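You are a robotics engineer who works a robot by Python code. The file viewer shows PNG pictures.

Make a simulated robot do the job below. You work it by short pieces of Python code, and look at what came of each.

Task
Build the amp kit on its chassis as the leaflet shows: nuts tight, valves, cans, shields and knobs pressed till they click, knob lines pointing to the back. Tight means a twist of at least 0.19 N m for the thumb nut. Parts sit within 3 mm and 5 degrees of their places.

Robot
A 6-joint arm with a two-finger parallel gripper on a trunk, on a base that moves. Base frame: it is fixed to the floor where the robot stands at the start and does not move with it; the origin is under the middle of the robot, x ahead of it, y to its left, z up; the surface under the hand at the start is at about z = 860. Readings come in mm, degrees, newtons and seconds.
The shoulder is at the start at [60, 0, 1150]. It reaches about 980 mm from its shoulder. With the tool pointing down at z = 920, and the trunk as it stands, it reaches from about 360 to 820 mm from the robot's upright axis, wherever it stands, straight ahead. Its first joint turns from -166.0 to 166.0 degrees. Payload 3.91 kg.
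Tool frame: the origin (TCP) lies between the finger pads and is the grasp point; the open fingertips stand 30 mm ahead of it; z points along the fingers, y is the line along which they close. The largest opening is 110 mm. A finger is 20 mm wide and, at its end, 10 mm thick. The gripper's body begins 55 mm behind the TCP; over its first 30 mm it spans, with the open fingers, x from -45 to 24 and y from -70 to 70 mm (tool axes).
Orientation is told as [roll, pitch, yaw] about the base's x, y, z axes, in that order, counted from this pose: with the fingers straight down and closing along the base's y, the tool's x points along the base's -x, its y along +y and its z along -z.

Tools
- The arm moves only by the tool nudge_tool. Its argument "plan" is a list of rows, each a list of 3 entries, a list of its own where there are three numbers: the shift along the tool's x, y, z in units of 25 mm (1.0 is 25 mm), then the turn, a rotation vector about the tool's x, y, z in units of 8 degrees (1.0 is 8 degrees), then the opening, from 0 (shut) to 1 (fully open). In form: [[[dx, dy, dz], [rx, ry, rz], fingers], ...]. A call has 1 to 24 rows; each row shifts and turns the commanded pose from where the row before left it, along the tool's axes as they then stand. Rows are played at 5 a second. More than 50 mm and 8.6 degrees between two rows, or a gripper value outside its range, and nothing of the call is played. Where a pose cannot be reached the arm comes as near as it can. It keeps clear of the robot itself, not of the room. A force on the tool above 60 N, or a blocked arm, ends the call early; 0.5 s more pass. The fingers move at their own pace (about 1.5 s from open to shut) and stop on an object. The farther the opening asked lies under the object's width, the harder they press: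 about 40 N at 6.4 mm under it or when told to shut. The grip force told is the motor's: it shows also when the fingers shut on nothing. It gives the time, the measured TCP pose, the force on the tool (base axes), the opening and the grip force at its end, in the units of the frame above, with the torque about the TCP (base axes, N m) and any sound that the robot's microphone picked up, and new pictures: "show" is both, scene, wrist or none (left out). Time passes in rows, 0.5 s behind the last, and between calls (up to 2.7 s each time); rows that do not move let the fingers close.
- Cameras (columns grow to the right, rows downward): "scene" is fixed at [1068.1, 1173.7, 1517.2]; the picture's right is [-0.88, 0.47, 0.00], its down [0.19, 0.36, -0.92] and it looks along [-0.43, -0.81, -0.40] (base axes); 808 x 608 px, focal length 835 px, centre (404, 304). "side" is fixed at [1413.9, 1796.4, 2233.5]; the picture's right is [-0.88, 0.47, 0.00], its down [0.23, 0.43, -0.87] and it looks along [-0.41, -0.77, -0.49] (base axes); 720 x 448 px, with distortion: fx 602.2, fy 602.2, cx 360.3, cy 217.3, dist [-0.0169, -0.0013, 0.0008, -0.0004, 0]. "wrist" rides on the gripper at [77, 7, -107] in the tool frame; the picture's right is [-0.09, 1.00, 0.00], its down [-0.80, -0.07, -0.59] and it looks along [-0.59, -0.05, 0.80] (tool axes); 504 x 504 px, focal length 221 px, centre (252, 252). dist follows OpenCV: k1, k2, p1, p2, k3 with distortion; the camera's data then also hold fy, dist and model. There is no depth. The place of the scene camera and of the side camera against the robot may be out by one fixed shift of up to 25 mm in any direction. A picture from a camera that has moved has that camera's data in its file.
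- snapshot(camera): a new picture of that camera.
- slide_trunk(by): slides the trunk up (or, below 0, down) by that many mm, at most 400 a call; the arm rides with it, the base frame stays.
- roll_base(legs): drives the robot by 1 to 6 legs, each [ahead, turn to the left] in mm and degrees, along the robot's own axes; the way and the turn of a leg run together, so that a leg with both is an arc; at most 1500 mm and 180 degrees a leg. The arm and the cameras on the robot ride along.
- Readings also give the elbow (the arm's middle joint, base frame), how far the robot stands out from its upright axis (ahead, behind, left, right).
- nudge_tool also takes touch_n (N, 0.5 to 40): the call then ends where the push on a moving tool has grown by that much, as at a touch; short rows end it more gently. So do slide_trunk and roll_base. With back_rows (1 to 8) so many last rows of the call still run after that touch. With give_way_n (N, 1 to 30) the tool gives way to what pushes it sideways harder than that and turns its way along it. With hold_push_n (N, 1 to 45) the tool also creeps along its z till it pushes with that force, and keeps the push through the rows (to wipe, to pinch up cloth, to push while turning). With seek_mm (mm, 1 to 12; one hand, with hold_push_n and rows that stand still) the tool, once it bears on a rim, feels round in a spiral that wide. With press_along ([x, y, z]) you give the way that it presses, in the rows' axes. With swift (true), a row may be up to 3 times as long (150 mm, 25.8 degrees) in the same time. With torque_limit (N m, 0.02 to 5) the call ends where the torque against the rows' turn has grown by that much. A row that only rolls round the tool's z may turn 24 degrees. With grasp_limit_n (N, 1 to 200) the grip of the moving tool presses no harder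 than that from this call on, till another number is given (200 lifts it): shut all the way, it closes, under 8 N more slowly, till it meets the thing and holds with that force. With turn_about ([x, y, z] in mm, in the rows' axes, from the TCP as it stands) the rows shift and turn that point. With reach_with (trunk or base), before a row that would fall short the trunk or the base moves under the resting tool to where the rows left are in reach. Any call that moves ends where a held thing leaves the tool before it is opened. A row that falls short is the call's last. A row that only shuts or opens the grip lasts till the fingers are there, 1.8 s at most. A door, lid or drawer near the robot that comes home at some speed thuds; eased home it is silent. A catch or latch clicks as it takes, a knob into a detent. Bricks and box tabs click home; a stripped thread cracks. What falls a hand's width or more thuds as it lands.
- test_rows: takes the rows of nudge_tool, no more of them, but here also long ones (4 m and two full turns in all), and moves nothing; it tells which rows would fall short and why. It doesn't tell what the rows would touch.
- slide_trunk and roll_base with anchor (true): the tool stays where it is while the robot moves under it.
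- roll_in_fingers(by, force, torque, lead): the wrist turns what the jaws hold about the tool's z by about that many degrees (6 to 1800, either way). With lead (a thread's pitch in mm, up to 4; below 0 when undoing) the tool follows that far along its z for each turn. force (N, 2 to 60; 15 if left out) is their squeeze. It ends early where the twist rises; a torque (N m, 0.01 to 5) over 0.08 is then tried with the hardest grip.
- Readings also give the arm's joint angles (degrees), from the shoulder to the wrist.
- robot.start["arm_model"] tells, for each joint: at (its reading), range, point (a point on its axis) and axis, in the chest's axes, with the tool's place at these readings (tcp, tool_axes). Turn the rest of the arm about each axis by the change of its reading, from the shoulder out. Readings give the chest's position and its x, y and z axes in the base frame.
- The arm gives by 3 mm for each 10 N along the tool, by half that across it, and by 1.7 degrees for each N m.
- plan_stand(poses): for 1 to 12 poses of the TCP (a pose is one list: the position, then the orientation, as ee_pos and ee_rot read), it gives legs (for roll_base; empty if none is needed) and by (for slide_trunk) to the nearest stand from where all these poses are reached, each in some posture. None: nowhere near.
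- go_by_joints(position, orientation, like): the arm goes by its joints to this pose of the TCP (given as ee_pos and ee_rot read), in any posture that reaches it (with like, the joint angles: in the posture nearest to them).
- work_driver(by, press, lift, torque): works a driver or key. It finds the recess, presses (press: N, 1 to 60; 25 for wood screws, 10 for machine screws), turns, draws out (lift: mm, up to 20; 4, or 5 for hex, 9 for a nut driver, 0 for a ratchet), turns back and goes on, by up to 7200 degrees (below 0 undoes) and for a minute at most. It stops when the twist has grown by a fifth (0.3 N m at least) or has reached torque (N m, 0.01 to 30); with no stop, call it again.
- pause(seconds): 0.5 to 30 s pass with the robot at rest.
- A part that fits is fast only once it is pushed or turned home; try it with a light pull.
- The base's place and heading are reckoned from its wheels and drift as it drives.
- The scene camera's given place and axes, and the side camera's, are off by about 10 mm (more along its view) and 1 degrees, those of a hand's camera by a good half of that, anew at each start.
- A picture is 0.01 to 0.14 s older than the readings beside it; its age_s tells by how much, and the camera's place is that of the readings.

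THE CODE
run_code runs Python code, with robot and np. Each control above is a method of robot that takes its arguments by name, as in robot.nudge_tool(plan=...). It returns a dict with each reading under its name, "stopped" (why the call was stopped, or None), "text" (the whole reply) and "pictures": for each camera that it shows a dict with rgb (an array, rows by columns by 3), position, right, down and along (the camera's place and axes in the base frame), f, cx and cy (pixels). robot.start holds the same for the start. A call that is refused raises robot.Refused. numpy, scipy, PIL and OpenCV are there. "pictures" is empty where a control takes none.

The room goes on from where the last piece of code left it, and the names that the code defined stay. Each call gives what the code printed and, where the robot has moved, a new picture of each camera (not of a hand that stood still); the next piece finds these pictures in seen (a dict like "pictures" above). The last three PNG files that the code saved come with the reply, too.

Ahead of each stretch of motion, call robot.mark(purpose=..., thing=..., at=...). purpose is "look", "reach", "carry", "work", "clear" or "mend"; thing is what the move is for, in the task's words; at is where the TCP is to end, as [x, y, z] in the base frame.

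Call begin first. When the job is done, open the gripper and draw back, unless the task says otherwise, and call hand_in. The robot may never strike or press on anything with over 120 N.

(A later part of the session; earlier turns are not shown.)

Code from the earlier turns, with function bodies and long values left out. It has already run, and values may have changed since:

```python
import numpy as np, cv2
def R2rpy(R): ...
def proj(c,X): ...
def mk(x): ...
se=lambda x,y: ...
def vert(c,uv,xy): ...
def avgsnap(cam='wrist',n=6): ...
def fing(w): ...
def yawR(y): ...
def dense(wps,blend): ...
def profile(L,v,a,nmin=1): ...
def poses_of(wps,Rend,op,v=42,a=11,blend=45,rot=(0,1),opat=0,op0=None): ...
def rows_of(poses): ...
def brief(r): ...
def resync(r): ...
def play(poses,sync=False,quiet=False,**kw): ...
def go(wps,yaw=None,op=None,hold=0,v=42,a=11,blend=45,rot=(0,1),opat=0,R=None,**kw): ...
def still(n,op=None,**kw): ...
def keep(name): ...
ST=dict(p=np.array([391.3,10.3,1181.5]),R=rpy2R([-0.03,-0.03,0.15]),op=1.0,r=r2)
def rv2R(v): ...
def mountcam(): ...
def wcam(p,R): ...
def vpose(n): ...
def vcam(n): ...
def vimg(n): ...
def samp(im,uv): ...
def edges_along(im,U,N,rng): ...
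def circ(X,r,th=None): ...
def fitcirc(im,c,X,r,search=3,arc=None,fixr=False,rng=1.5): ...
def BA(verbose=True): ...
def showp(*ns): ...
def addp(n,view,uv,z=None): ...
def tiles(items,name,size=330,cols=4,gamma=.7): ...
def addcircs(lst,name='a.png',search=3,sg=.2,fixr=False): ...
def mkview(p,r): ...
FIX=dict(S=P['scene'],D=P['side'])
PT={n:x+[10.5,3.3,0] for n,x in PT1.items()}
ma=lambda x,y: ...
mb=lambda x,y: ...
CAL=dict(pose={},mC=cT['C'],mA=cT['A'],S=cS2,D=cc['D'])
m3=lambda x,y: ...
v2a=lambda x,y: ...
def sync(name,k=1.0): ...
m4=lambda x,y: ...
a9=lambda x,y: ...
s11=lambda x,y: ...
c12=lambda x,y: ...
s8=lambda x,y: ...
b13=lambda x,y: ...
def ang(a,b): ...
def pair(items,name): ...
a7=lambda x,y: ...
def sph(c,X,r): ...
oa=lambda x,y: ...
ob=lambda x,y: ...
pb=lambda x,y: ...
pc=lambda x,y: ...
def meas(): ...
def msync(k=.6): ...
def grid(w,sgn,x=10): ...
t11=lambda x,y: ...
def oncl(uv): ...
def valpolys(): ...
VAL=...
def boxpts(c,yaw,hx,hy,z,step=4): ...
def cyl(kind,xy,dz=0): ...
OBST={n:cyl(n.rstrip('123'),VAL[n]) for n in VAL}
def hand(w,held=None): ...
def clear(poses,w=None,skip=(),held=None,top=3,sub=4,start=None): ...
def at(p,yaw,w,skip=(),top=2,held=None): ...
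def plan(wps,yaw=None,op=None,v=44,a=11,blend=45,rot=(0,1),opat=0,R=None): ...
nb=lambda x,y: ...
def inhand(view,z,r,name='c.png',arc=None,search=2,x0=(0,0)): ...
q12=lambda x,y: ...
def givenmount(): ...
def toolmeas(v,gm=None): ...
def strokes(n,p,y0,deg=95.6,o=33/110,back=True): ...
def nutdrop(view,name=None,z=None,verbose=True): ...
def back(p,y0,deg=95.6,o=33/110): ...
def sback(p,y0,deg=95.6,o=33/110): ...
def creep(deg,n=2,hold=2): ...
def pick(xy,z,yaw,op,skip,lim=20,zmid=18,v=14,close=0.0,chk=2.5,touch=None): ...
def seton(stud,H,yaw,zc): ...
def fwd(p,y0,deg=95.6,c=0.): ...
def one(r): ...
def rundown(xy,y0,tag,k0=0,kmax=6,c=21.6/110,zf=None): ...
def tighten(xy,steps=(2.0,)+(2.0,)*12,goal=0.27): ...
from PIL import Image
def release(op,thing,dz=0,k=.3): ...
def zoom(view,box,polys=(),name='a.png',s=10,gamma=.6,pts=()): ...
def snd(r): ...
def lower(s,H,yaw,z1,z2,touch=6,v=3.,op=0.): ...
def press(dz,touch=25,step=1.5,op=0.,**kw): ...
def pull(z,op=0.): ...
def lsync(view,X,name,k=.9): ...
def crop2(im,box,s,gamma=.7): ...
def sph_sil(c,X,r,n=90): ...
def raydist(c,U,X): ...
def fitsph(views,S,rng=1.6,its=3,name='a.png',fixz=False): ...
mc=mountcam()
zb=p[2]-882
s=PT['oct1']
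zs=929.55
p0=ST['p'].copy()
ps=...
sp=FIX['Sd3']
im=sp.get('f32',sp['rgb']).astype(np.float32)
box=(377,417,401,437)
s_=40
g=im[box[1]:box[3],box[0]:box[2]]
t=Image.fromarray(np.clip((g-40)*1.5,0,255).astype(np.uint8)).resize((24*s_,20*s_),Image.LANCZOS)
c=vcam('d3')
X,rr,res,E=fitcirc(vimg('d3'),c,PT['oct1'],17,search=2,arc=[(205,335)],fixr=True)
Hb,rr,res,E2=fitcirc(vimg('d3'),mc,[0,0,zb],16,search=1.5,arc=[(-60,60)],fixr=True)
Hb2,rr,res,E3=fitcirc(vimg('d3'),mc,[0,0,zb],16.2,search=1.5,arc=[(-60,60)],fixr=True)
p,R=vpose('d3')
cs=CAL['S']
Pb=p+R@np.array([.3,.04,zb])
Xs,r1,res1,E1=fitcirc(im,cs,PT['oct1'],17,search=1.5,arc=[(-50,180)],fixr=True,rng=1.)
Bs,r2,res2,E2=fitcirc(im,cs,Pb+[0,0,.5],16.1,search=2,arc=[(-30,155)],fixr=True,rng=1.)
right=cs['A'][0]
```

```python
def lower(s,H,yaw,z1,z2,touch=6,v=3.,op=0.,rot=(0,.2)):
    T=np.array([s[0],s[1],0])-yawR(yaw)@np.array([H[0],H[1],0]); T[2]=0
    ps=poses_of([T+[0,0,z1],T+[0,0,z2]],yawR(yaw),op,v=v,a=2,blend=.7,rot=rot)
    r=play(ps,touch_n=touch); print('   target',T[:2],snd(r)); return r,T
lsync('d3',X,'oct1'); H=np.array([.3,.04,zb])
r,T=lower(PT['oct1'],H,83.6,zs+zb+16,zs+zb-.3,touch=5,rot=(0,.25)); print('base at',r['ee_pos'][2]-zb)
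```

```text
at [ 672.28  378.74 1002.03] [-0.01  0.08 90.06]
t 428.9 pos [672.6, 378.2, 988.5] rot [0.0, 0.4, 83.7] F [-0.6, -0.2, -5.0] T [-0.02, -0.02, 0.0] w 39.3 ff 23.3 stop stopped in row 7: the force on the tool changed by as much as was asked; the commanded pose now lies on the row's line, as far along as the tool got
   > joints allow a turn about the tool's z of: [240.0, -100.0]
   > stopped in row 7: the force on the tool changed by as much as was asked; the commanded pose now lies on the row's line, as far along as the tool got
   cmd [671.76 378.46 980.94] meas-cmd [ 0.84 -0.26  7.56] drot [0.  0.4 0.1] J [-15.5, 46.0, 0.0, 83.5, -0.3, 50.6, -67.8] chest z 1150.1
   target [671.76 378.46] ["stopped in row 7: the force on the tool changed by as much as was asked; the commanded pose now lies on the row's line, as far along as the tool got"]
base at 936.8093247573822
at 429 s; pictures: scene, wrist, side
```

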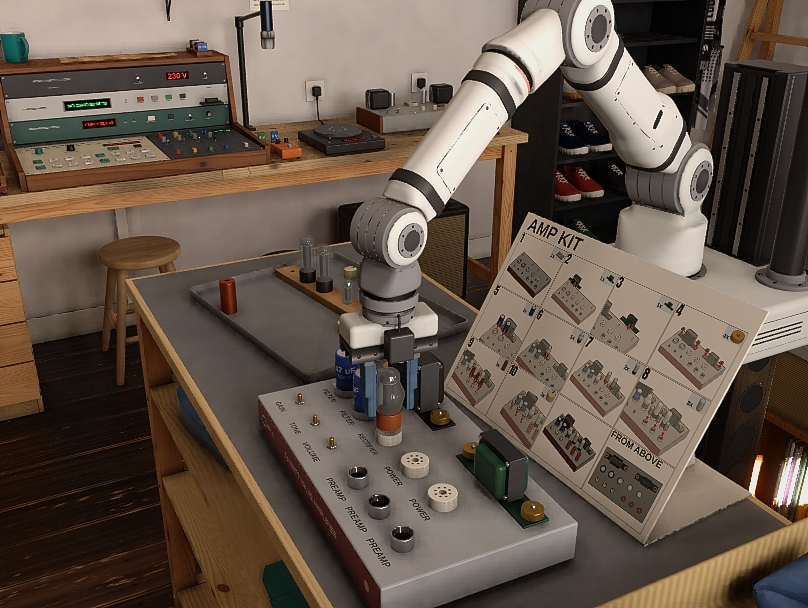

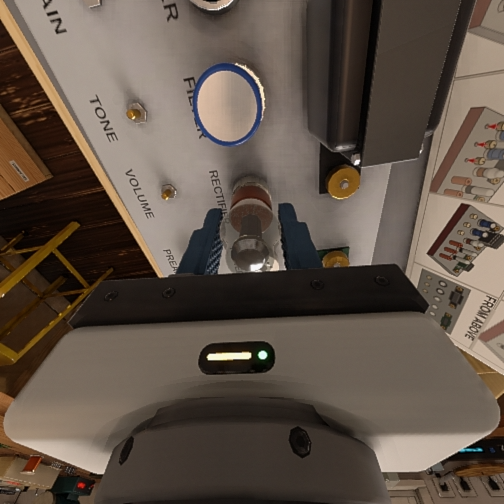

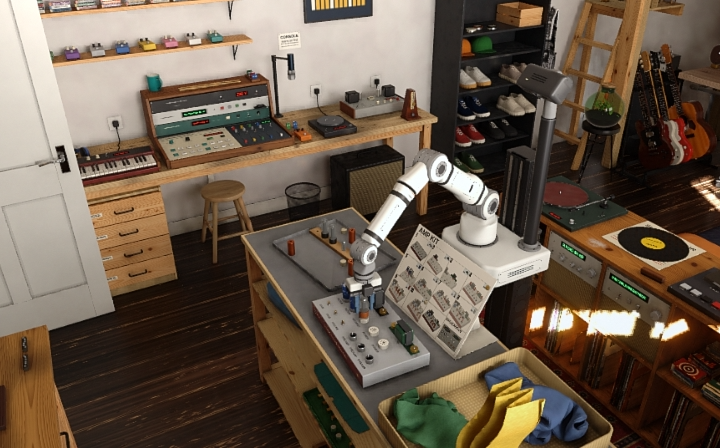

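```python
print(ST['p'],R2rpy(ST['R']))
keep('d4'); c=vcam('d4'); FIX['Sd4']=avgsnap('scene',12)
zoom('Sd4',(370,398,410,446),[],'a.png',s=14);
zoom('d4',(215,160,290,230),[proj(mc,circ([.3,.04,zb],16.1)),proj(c,circ(PT['oct1'],17))],'b.png',s=10);
```

```text
[672.6 378.2 988.5] [ 0.   0.4 83.7]
at 429 s; pictures: a.png, b.png
```

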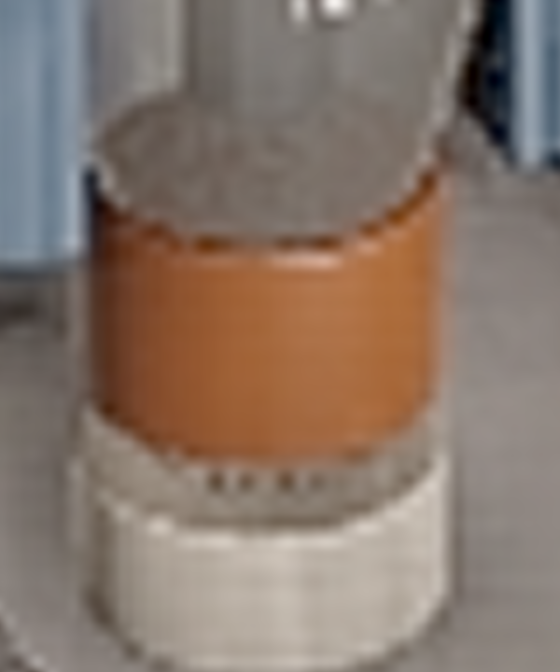

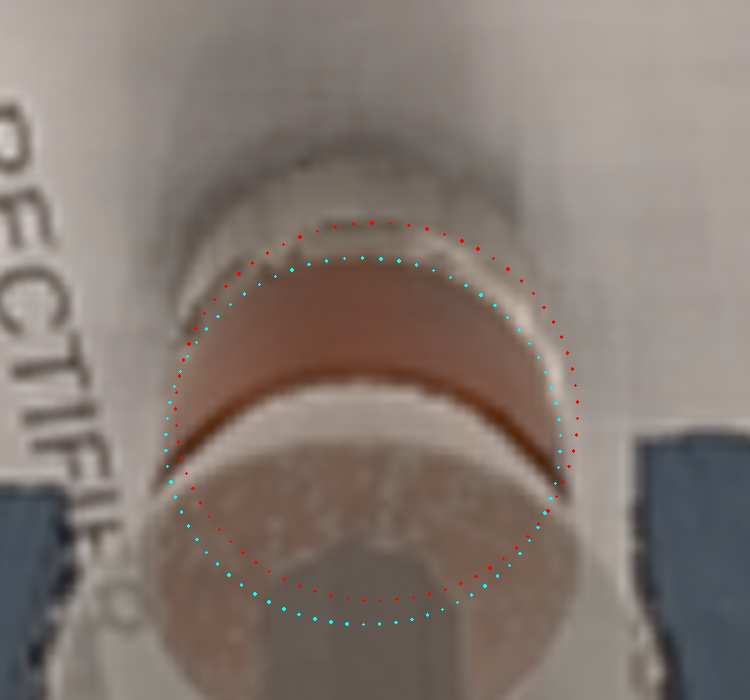

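```python
ST['p']=np.array([T[0],T[1],990.]); ST['R']=yawR(83.6)
robot.mark(purpose='work',thing='rectifier valve',at=[float(T[0]),float(T[1]),float(zs+zb)])
r=press(990-(zs+zb-9),touch=30,step=2.2); print('base at',r['ee_pos'][2]-zb)
keep('d5'); c=vcam('d5'); FIX['Sd5']=avgsnap('scene',8)
zoom('Sd5',(370,398,410,446),[],'a.png',s=12);
zoom('d5',(205,160,300,275),[proj(mc,circ([.3,.04,zb],16.1)),proj(c,circ(PT['oct1'],17))],'b.png',s=6);
```

```text
t 430.9 pos [670.8, 378.1, 983.1] [-0.4, 0.0, 83.7] F [0.6, -1.0, 15.3] T [-0.05, 0.03, 0.05] w 39.3  ['heard: snap']
base at 931.4093247573823
at 431 s; pictures: scene, wrist, side, a.png, b.png
```

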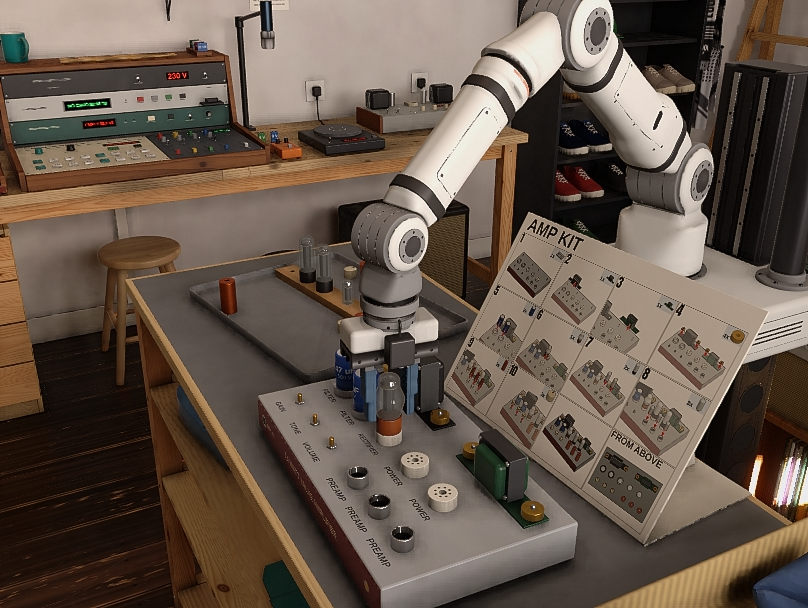

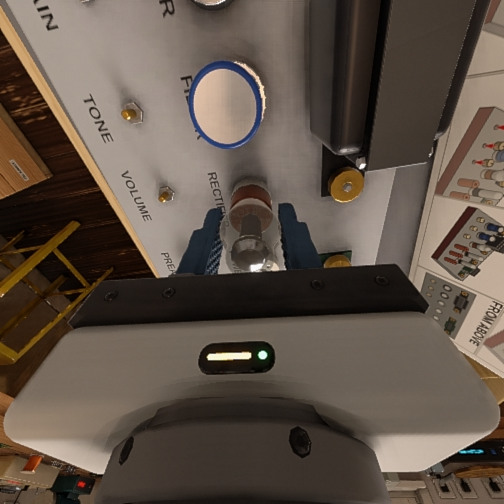

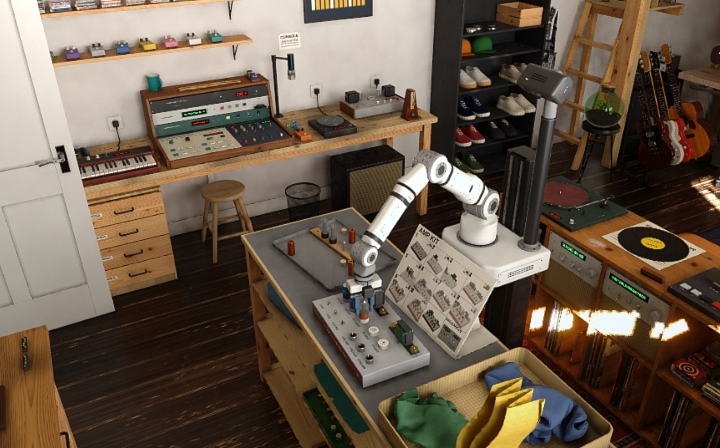

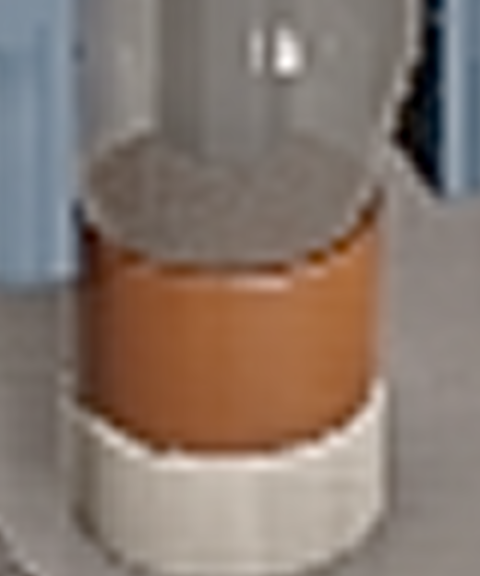

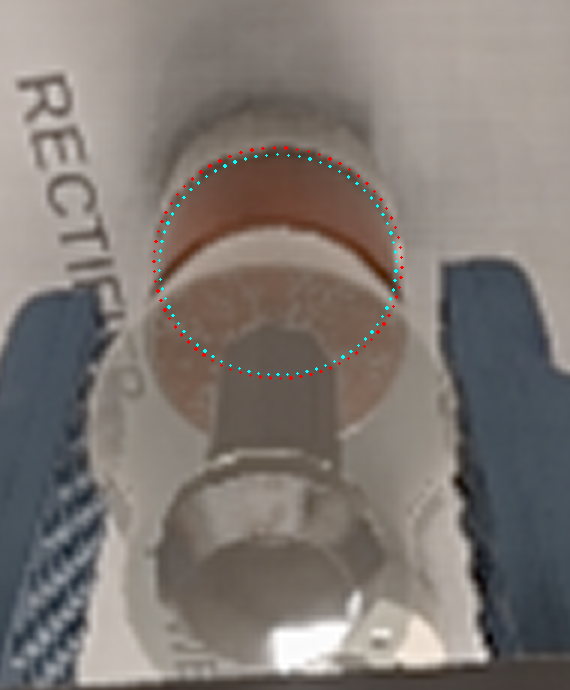

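```python
r=pull(982.6)
```

```text
pull t 432.0 pos [670.9, 378.0, 983.1] cmd z 982.6 F [4.2, -0.3, -4.8] w 39.3  ['mean force: [2.78, 0.9, -3.28]']
at 432 s; pictures: scene, wrist, side
```

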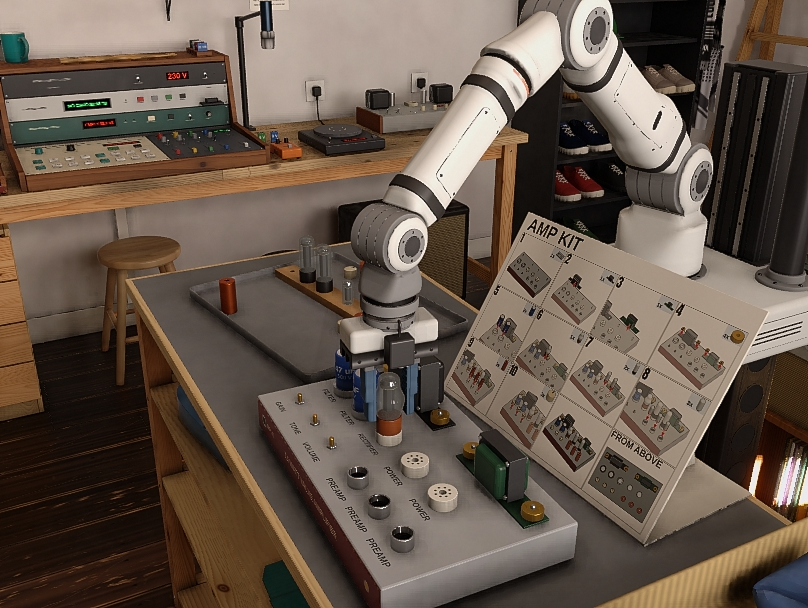

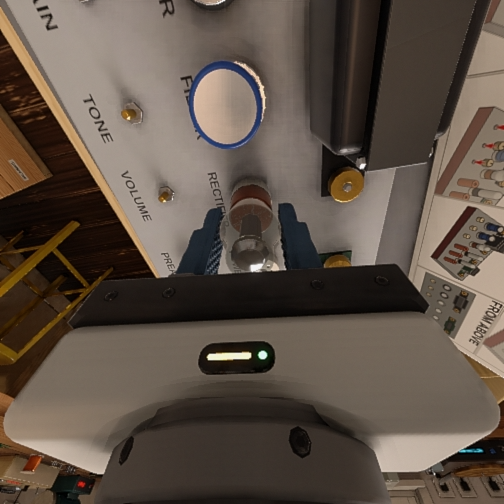

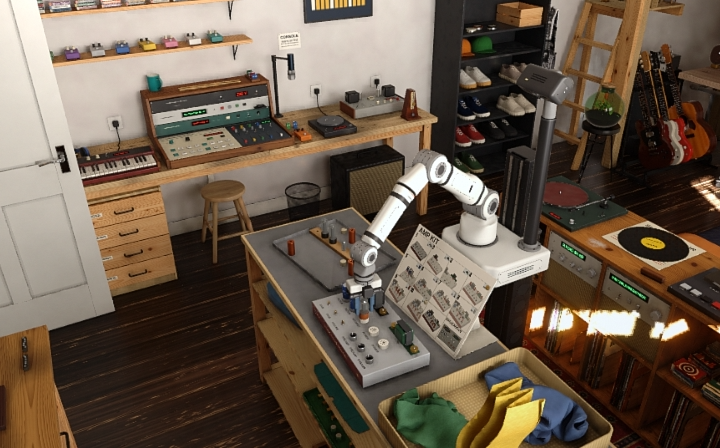

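```python
r=release(52/110,'rectifier valve',dz=-.5,k=.4)
OBST['rectA']=cyl('rect',PT['oct1'],47.5)
p0=ST['p'].copy(); q=VAL['pw2']+[.5,.2]
robot.mark(purpose='reach',thing='power valve',at=[float(q[0]),float(q[1]),945.])
ps=plan([[p0[0],p0[1],1062],[650,220,1058],[q[0],q[1],1045],[q[0],q[1],1012]],yaw=97,op=46/110,v=48,a=12,blend=25,rot=(.15,.85),opat=.25)
print(len(ps),clear(ps,skip=('oct1',),top=5))
r=play(ps); keep('e0'); p,R=vpose('e0'); print(p)
c=vcam('e0'); print({k:proj(c,PT[k]).round(0) for k in['kn1','kn2','kn3','shA','shB','shC']})
```

```text
t 433.4 pos [670.7, 378.3, 982.8] yaw [-0.3, 0.1, 83.7] F [-0.6, -0.2, 0.0] Tz 0.01 w 52.1 ff 0.1  []
   cmd [671.76 378.46 982.1 ] [ 0.   0.  83.6]
   meas [671.29 378.16 982.45] [-0.3   0.12 83.65] err [-0.47 -0.3   0.35]
18 [((5.4, 'tip', [672.0, 378.0, 1009.0]), 'rectA'), ((8.4, 'tip', [522.0, -184.0, 1012.0]), 'pw2'), ((33.7, 'finger', [672.0, 378.0, 984.0]), 'mains'), ((34.3, 'tip', [672.0, 378.0, 984.0]), 'nutB'), ((39.7, 'tip', [522.0, -184.0, 1012.0]), 'pw1')]
t 437.5 pos [521.3, -185.7, 1012.0] rot [-0.1, -0.1, 97.0] F [1.1, -0.5, 0.2] T [0.0, -0.01, 0.01] w 46.3 ff 0.1 stop None
   > joints allow a turn about the tool's z of: [310.0, -30.0]
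   cmd [ 522.  -184.5 1012. ] meas-cmd [-0.7 -1.2  0. ] drot [-0.1 -0.1  0. ] J [41.5, 41.1, 0.0, 88.9, 0.2, 50.0, -138.6] chest z 1150.2
[ 521.47 -185.78 1012.36]
{'kn1': array([345., 233.]), 'kn2': array([351.,  96.]), 'kn3': array([230., 276.]), 'shA': array([ 45., 158.]), 'shB': array([336., 207.]), 'shC': array([229., 330.])}
at 438 s; pictures: scene, wrist, side
```

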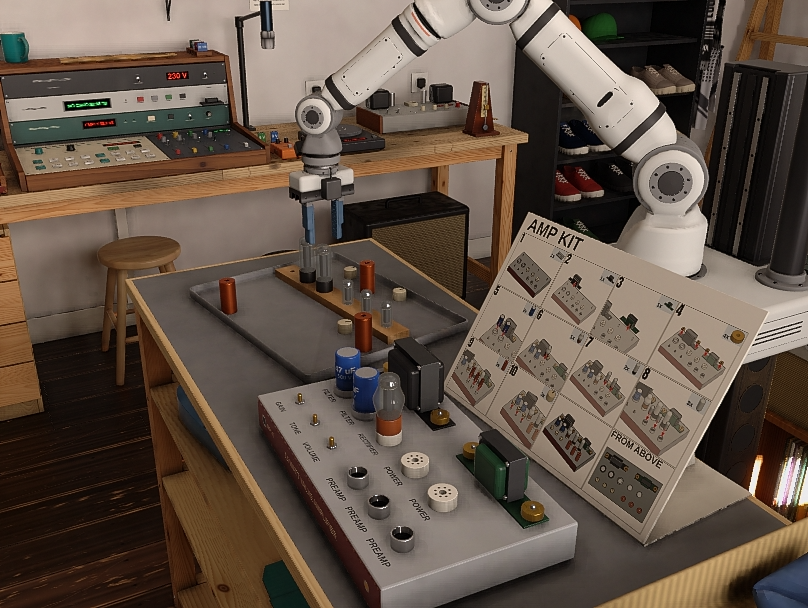

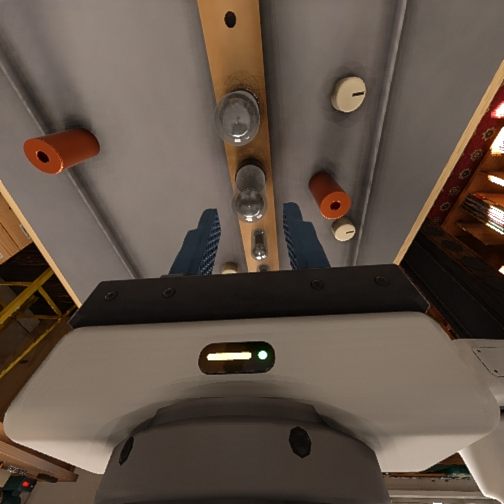

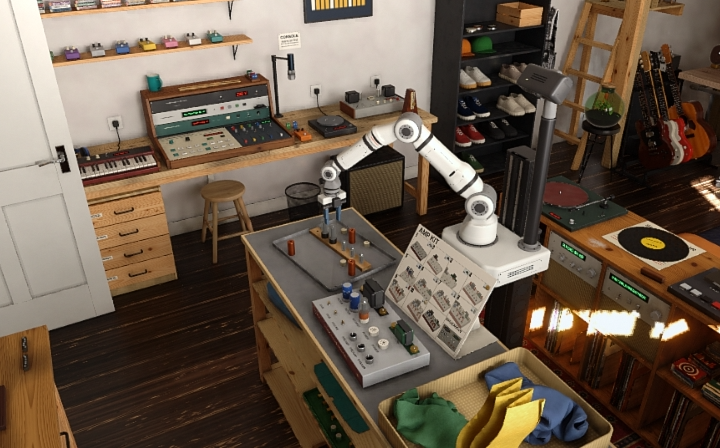

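```python
addcircs([('e0','kn2'),('e0','shA'),('e0','shB')],'b.png',search=3); BA(False); print(vpose('e0')[0]); showp('shA','shB','kn2')
c=vcam('e0')
X,rr,res,E=fitcirc(vimg('e0'),c,[*VAL['rect'],882],4.3,search=2); print('rack hole',X,rr)
def valsil(c,xy,kind):
    if kind=='pw': return [proj(c,circ([*xy,882],16.1)),proj(c,circ([*xy,902],16.1)),proj(c,sph_sil(c,np.array([*xy,960.7]),15.3))]
    return [proj(c,circ([*xy,884],10.4)),proj(c,sph_sil(c,np.array([*xy,919.5]),10.4))]
zoom('e0',(195,70,295,270),valsil(c,VAL['pw1'],'pw')+valsil(c,VAL['pw2'],'pw')+valsil(c,VAL['pre1'],'pre'),'a.png',s=6);
```

```text
e0 kn2 [ 434.47 -260.    881.72] d [ 0.3  -0.72] r 12.90 res 0.11
e0 shA [ 704.7  -207.91  925.31] d [ 0.99 -0.83] r 14.34 res 0.12
e0 shB [ 438.22 -171.67  925.4 ] d [ 0.26 -0.47] r 14.91 res 0.13
[ 521.13 -185.14 1012.09]
shA [ 703.85 -207.12  925.39] sd [0.32 0.32 0.5 ] ['S', 'D', 'm0', 'm1', 'e0']
shB [ 437.97 -171.23  925.44] sd [0.21 0.21 0.5 ] ['S', 'v0', 'D', 'v1', 'v2', 'p0', 'q0', 'e0']
kn2 [ 434.19 -259.34  881.7 ] sd [0.22 0.19 0.51] ['S', 'v0', 'D', 'v1', 'v2', 'p0', 'q0', 'd0', 'q1', 'q2', 'e0']
rack hole [ 542.26 -303.47  882.  ] 4.371580571160131
at 438 s; pictures: b.png, a.png
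```

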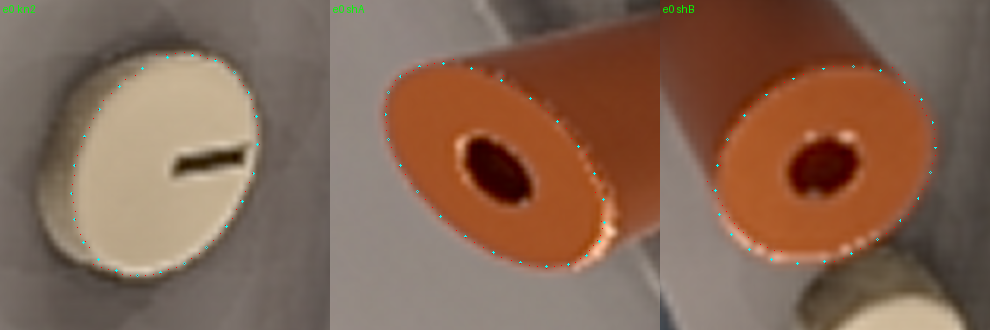

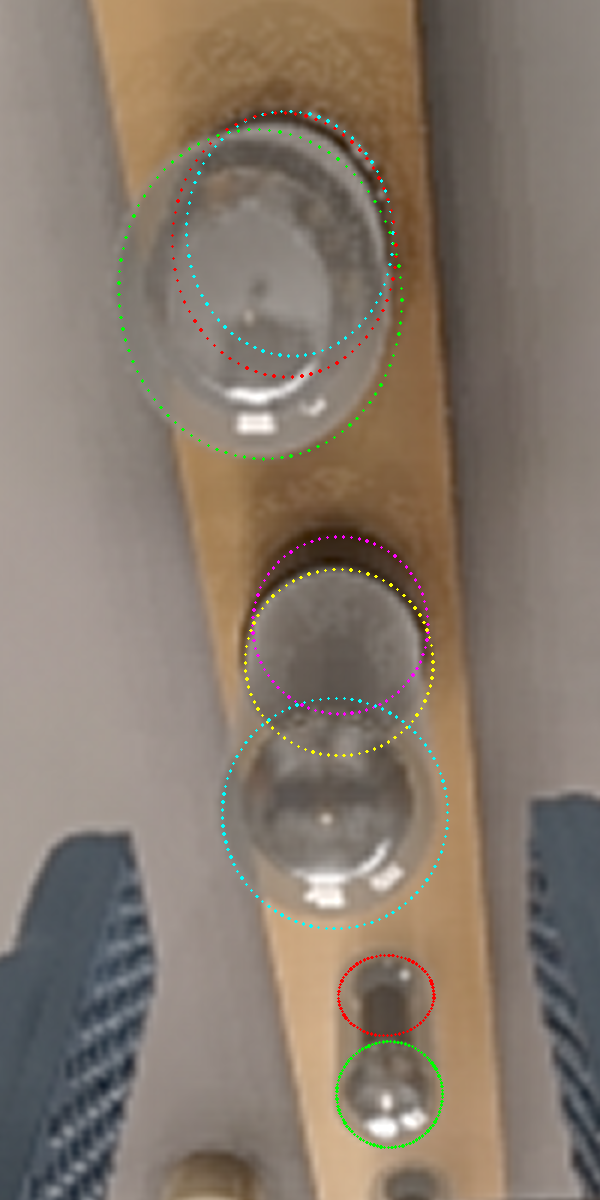

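```python
VAL['pw2']=np.array([522.3,-185.1]); VAL['pw1']=np.array([532.2,-244.5]); OBST['pw1']=cyl('pw',VAL['pw1'])
def grab(q,z,yaw,w,skip,lim,zmid=30,v=15):
    ps=poses_of([[q[0],q[1],(z+ST['p'][2])/2+5],[q[0],q[1],z]],yawR(yaw),w/110,v=v,a=5,blend=8,rot=(0,.4))
    cl=clear(ps,skip=skip); print(cl); assert cl[0][0][0]>2.5
    ps+=[ps[-1],(ps[-1][0],ps[-1][1],0.)]
    return play(ps,grasp_limit_n=lim)
sync('e0',.7); r=grab(VAL['pw2'],945,97,46,('pw2',),25); keep('e1'); p,R=vpose('e1'); zb=p[2]-882; print(p,zb,snd(r))
mc=mountcam()
zoom('e1',(190,150,310,280),[proj(mc,circ([0,0,zb],16.1)),proj(mc,circ([0,0,zb-20],16.1)),proj(mc,sph_sil(mc,np.array([0,0,zb-78.7]),15.3))],'a.png',s=6);
```

```text
at [ 521.39 -184.95 1012.07] [-0.04 -0.12 97.03]
[((30.8, 'body', [522.0, -185.0, 945.0]), 'pw1'), ((33.0, 'tip', [522.0, -185.0, 945.0]), 'rack'), ((35.5, 'finger', [522.0, -185.0, 945.0]), 'shB')]
t 440.5 pos [521.4, -187.2, 944.2] rot [-0.1, -0.1, 97.0] F [0.3, 0.2, 0.9] T [0.01, -0.01, 0.03] w 28.7 ff 22.6 stop None
   > mean force: [-0.28, 0.06, 0.34]
   > joints allow a turn about the tool's z of: [310.0, -30.0]
   cmd [ 522.3 -185.1  945. ] meas-cmd [-0.9 -2.1 -0.8] drot [-0.1 -0.1  0. ] J [41.5, 47.3, 0.0, 89.6, 0.2, 43.2, -138.5] chest z 1150.2
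[ 521.6  -186.59  944.37] 62.37470670429502 ['mean force: [-0.28, 0.06, 0.34]']
at 441 s; pictures: scene, wrist, side, a.png
```

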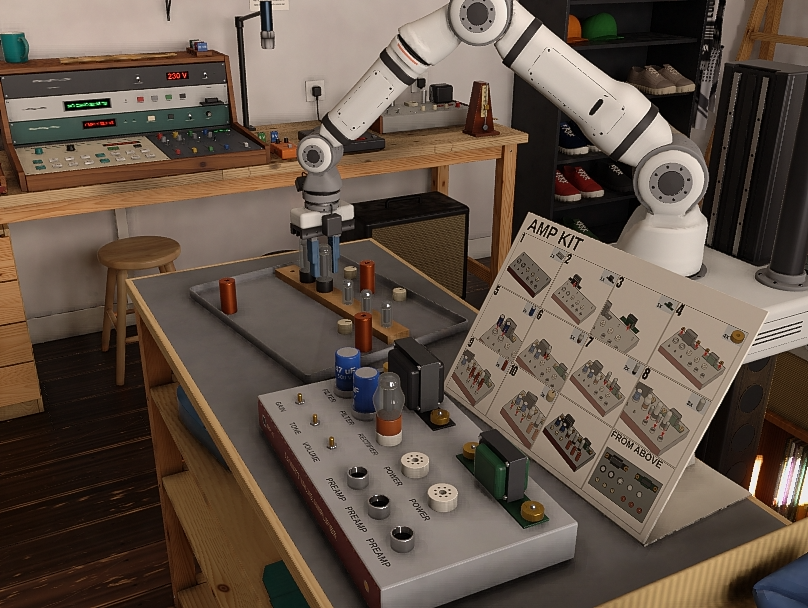

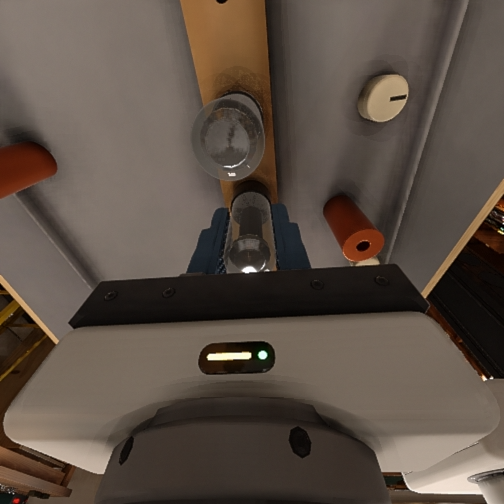

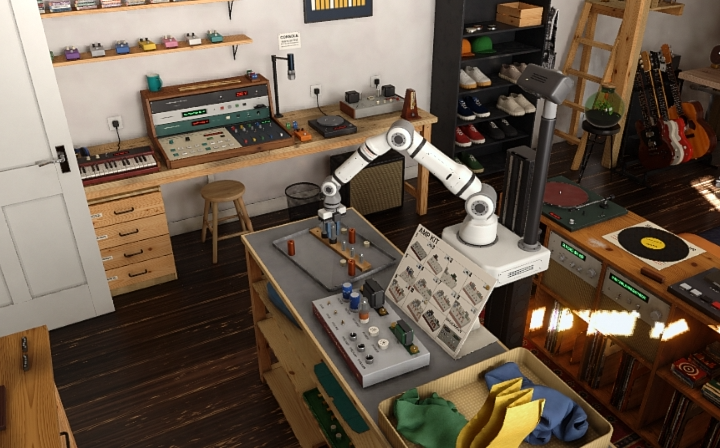

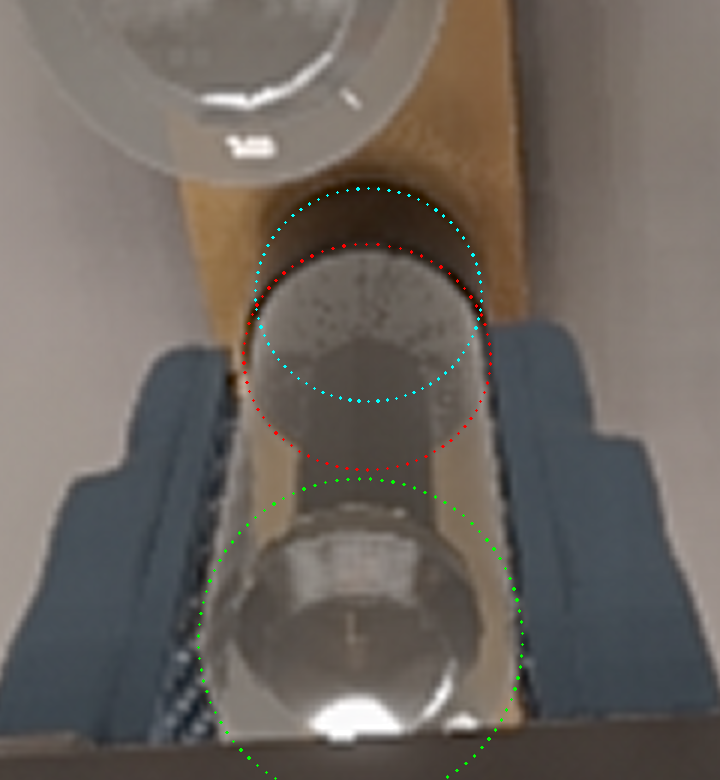

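```python
del OBST['pw2']; sync('e1',.3)
s=PT['oct3']; p0=ST['p'].copy()
robot.mark(purpose='carry',thing='power valve',at=[float(s[0]),float(s[1]),float(zs+zb)])
ps=plan([[p0[0],p0[1],1030],[712,250,1092],[712,420,1092],[s[0],s[1],1075],[s[0],s[1],zs+zb+21]],yaw=85.4,op=0.,v=48,a=9,blend=35,rot=(.2,.9))
print(len(ps),clear(ps,w=30,held=(16.2,zb+14),skip=('oct3','rack'),top=5)); print([p.round(0).tolist() for p,R,o in ps[:6]])
t=robot.test_rows(plan=rows_of(ps[:24]))['text']; print(t)
assert 'every row' in t
r=play(ps); keep('e2'); c=vcam('e2'); print(vpose('e2')[0])
def octmeas(view,name,zb,arcS=(205,335)):
    c=vcam(view); mc=mountcam()
    X,rr,res,E=fitcirc(vimg(view),c,PT[name],17,search=2,arc=[arcS],fixr=True); print('socket',X-PT[name],res)
    Hb,rr,res,E2=fitcirc(vimg(view),mc,[0,0,zb],16.1,search=2,arc=[(-60,60)],fixr=True); print('base',Hb,res)
    zoom(view,(215,155,290,225),[E,E2,proj(c,circ(X,17)),proj(mc,circ(Hb,16.1))],'b.png',s=10)
    FIX['tmp']=avgsnap('scene',16); u=proj(CAL['S'],PT[name]).round(); zoom('tmp',(u[0]-20,u[1]-32,u[0]+20,u[1]+16),[],'a.png',s=16)
    return X,Hb
X,Hb=octmeas('e2','oct3',zb)
```

```text
at [ 522.09 -185.55  944.81] [-0.02 -0.03 96.99]
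24 [((8.3, 'held', [711.0, 396.0, 1091.0]), 'rectA'), ((21.6, 'held', [677.0, 523.0, 1013.0]), 'chassis'), ((27.3, 'held', [522.0, -186.0, 946.0]), 'pw1'), ((31.1, 'tip', [677.0, 523.0, 1013.0]), 'output'), ((32.3, 'held', [543.0, -139.0, 1037.0]), 'pre1')]
[[522.0, -186.0, 950.0], [522.0, -186.0, 964.0], [522.0, -186.0, 987.0], [524.0, -181.0, 1018.0], [538.0, -149.0, 1035.0], [556.0, -107.0, 1041.0]]
every row is in reach
t 445.8 pos [676.1, 523.7, 1011.8] rot [0.0, -0.1, 85.7] F [-0.2, 0.2, 0.3] T [-0.01, -0.05, 0.01] w 28.6 ff 23.3 stop None
   > joints allow a turn about the tool's z of: [230.0, -110.0]
   cmd [ 677.07  522.93 1012.92] meas-cmd [-0.97  0.77 -1.12] drot [ 0.  -0.1  0.3] J [-27.2, 52.4, 0.0, 66.7, 0.1, 60.9, -58.3] chest z 1150.2
[ 676.41  523.63 1012.17]
socket [-0.62 -0.03  0.  ] 0.010008433948696549
base [ 0.88  0.12 62.37] 0.08176053007584905
at 446 s; pictures: scene, wrist, side, b.png, a.png
```

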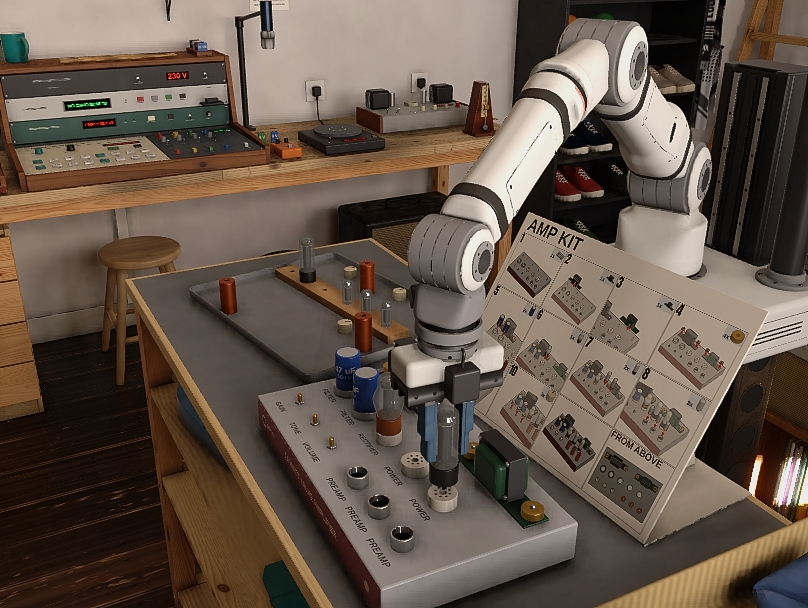

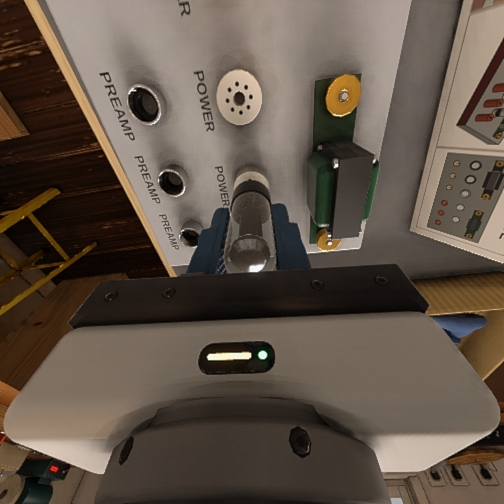

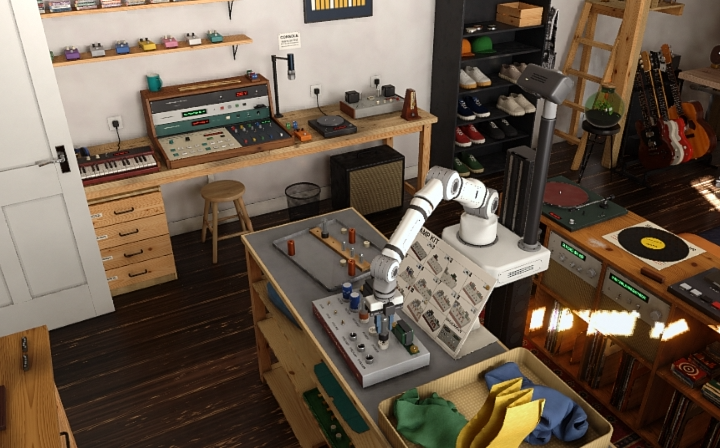

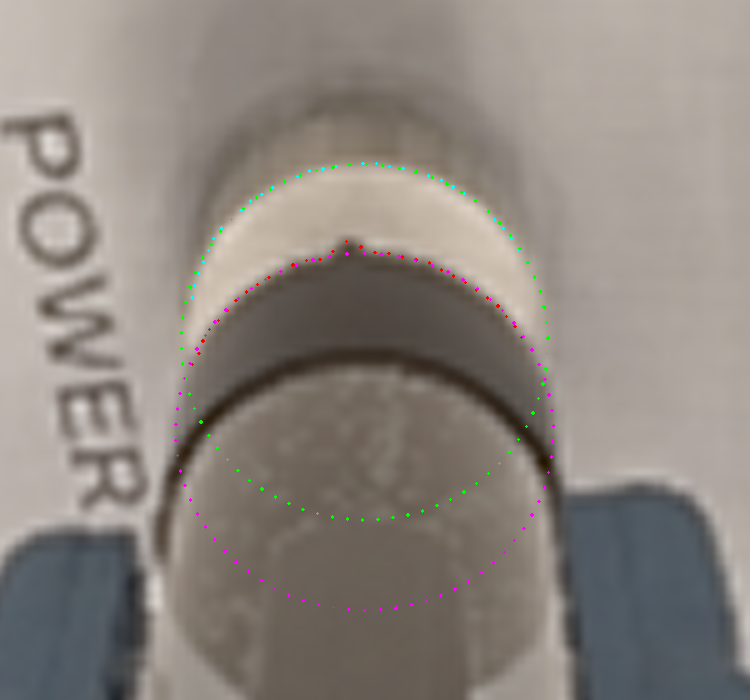

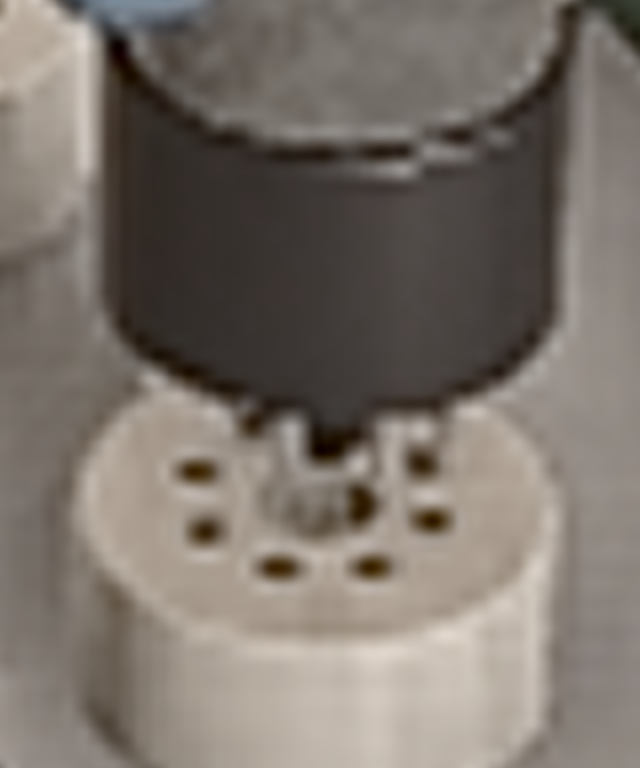

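```python
def seat(name,H,yaw,zb,zs,gap1,gap2,thing,over=8.5,touch=6,tmax=30,tol=2.2):
    r,T=lower(PT[name],H,yaw,zs+zb+gap1,zs+zb+gap2,touch=touch); g=r['ee_pos'][2]-zb-zs; print('   gap',round(g,1),'F',r['contact_force'])
    if r['stopped']:
        ST['p']=np.array([T[0],T[1],r['ee_pos'][2]-.35*r['contact_force'][2]]); ST['R']=yawR(yaw)
    if g>gap2+tol: return r
    robot.mark(purpose='work',thing=thing,at=[float(T[0]),float(T[1]),float(zs+zb)])
    r=press(ST['p'][2]-(zs+zb-over),touch=tmax,step=2.2); print('   gap',round(r['ee_pos'][2]-zb-zs,1))
    if r['stopped']:
        ST['p']=np.array([T[0],T[1],r['ee_pos'][2]-.45*r['contact_force'][2]]); ST['R']=yawR(yaw)
    if 'snap' in r['text'] or 'click' in r['text']: r=pull(ST['p'][2]+.47*(r['contact_force'][2]+4.5))
    return r
lsync('e2',X,'oct3'); H=np.array([.75,.2,zb])
r=seat('oct3',H,85.4,zb,zs,17,8.5,'power valve')
```

```text
at [ 677.04  523.59 1012.25] [-0.01 -0.05 85.51]
t 447.2 pos [677.7, 523.3, 1002.9] rot [0.0, -0.1, 85.1] F [-1.3, -0.5, 2.5] T [-0.02, 0.06, -0.01] w 28.6 ff 22.9 stop None
   > joints allow a turn about the tool's z of: [230.0, -110.0]
   cmd [ 677.33  523.66 1000.42] meas-cmd [ 0.37 -0.36  2.48] drot [ 0.  -0.1 -0.3] J [-27.1, 53.2, 0.0, 66.8, 0.0, 60.1, -57.8] chest z 1150.2
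   target [677.33 523.66] []
   gap 11.0 F [-1.3, -0.5, 2.5]
at 447 s; pictures: scene, wrist, side
```

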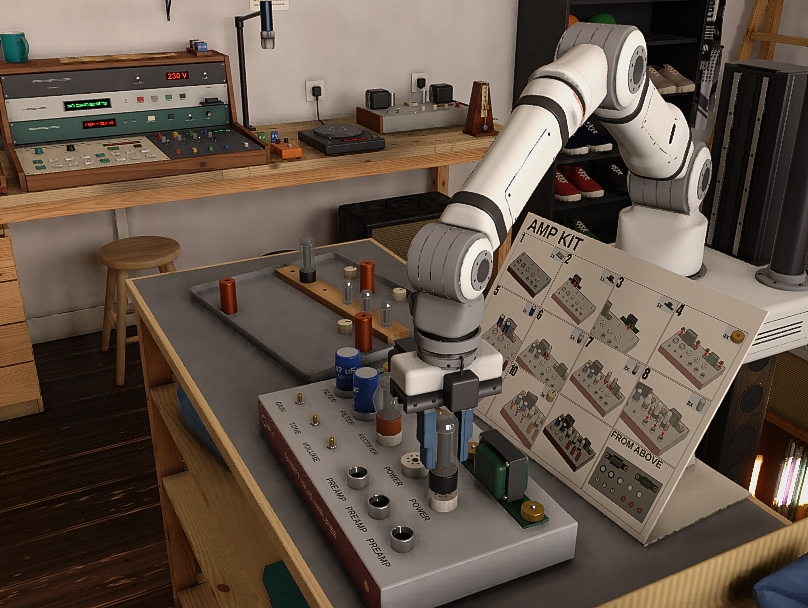

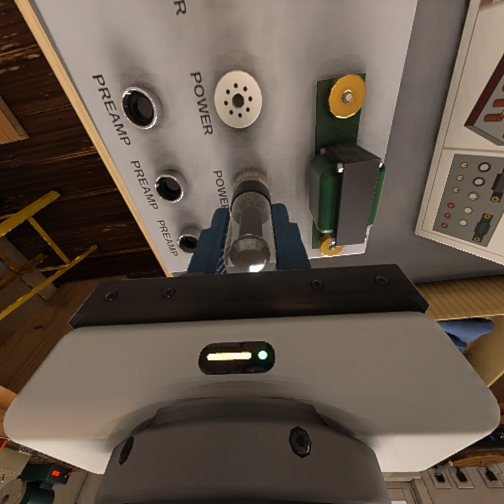

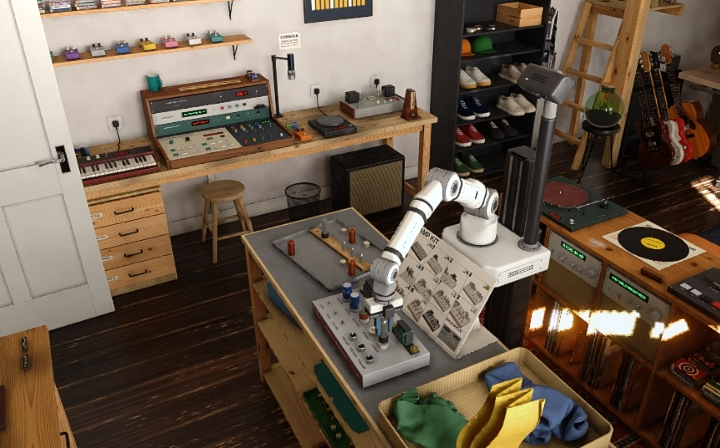

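```python
def home(thing,zseat,over=8.5,tmax=30,step=2.2,pl=4.5):
    T=ST['p'].copy(); R0_=ST['R'].copy()
    robot.mark(purpose='work',thing=thing,at=[float(T[0]),float(T[1]),float(zseat)])
    r=press(T[2]-(zseat-over),touch=tmax,step=step); print('   gap',round(r['ee_pos'][2]-zseat,1))
    if r['stopped']:
        ST['p']=np.array([T[0],T[1],r['ee_pos'][2]-.45*r['contact_force'][2]]); ST['R']=R0_
    if 'snap' in r['text'] or 'click' in r['text']: r=pull(ST['p'][2]+.47*(r['contact_force'][2]+pl))
    return r
r=home('power valve',zs+zb,over=9)
FIX['tmp']=avgsnap('scene',8); u=proj(CAL['S'],PT['oct3']).round(); zoom('tmp',(u[0]-25,u[1]-40,u[0]+25,u[1]+20),[],'a.png',s=10);
```

```text
t 449.2 pos [676.6, 523.4, 992.8] [-0.1, -0.2, 85.0] F [-3.2, -3.1, 22.0] T [-0.13, 0.23, -0.02] w 28.6  ['heard: snap']
   gap 0.9
  pull t 450.5 pos [676.8, 523.5, 992.8] cmd z 995.4 F [-1.6, -0.5, -4.0] w 28.6  ['mean force: [-0.81, -0.44, -2.17]']
at 451 s; pictures: scene, wrist, side, a.png
```

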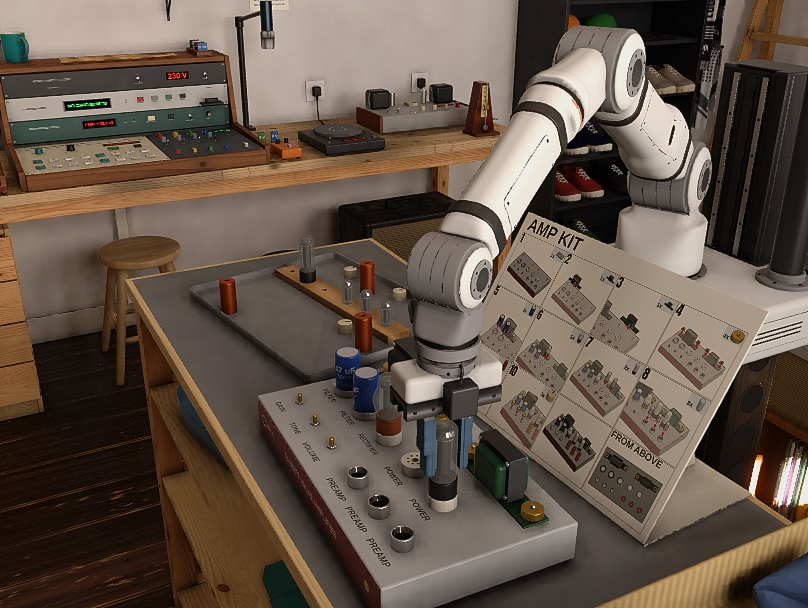

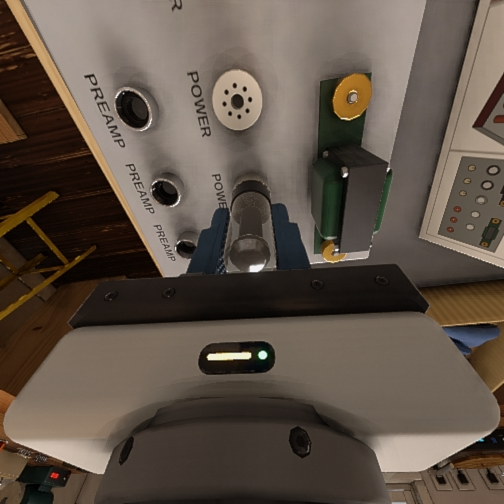

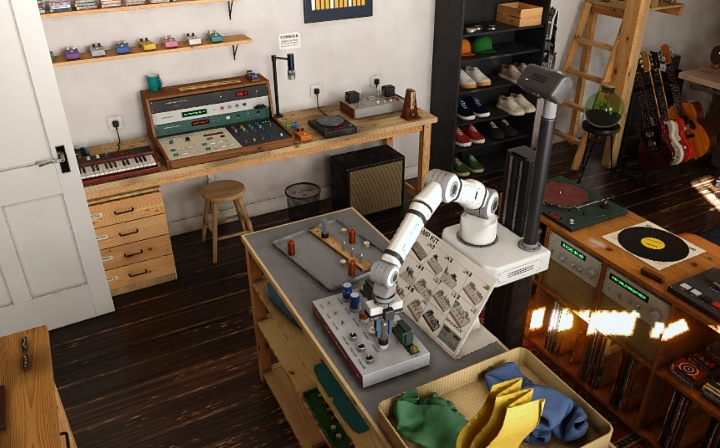

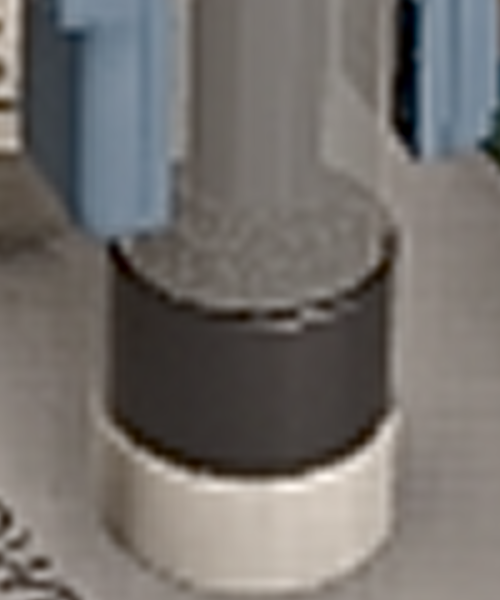

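```python
r=release(43/110,'power valve',dz=-1,k=.3)
OBST['pwB']=cyl('pw',PT['oct3'],47.5)
p0=ST['p'].copy(); q=VAL['pw1']
robot.mark(purpose='reach',thing='power valve',at=[float(q[0]),float(q[1]),945.])
ps=plan([[p0[0],p0[1],1076],[650,220,1066],[q[0],q[1],1048],[q[0],q[1],1012]],yaw=97,op=46/110,v=48,a=12,blend=22,rot=(.15,.85),opat=.25)
print(len(ps),clear(ps,skip=('oct3',),top=5))
r=play(ps); keep('e3'); p,R=vpose('e3'); print(p)
addcircs([('e3','kn2')],'b.png',search=3); BA(False); print(vpose('e3')[0]); c=vcam('e3')
zoom('e3',(205,140,295,240),valsil(c,VAL['pw1'],'pw'),'a.png',s=7);
```

```text
t 451.3 pos [676.0, 523.5, 993.8] yaw [0.0, -0.2, 85.1] F [-0.1, -0.3, 0.5] Tz -0.04 w 42.6 ff 0.1  []
   cmd [677.33 523.66 994.38] [ 0.   0.  85.4]
   meas [677.08 523.68 994.46] [ 0.03 -0.17 85.09] err [-0.26  0.03  0.08]
23 [((5.7, 'tip', [677.0, 524.0, 1050.0]), 'pwB'), ((8.8, 'tip', [532.0, -244.0, 1012.0]), 'pw1'), ((21.0, 'tip', [677.0, 524.0, 996.0]), 'output'), ((29.2, 'tip', [663.0, 362.0, 1071.0]), 'rectA'), ((44.6, 'tip', [677.0, 524.0, 996.0]), 'nov2')]
t 456.3 pos [530.7, -244.7, 1012.6] rot [0.2, -0.2, 97.0] F [0.2, 0.1, 0.3] T [-0.01, -0.01, -0.01] w 45.8 ff 0.1 stop None
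   > joints allow a turn about the tool's z of: [310.0, -30.0]
   cmd [ 532.2 -244.5 1012. ] meas-cmd [-1.5 -0.2  0.6] drot [ 0.2 -0.2  0. ] J [44.8, 47.4, 0.0, 76.5, 0.0, 56.3, -141.6] chest z 1150.8
[ 530.76 -244.41 1012.56]
e3 kn2 [ 433.39 -258.95  881.7 ] d [-0.79  0.4 ] r 12.94 res 0.13
[ 531.18 -244.61 1012.36]
at 456 s; pictures: scene, wrist, side, b.png, a.png
```

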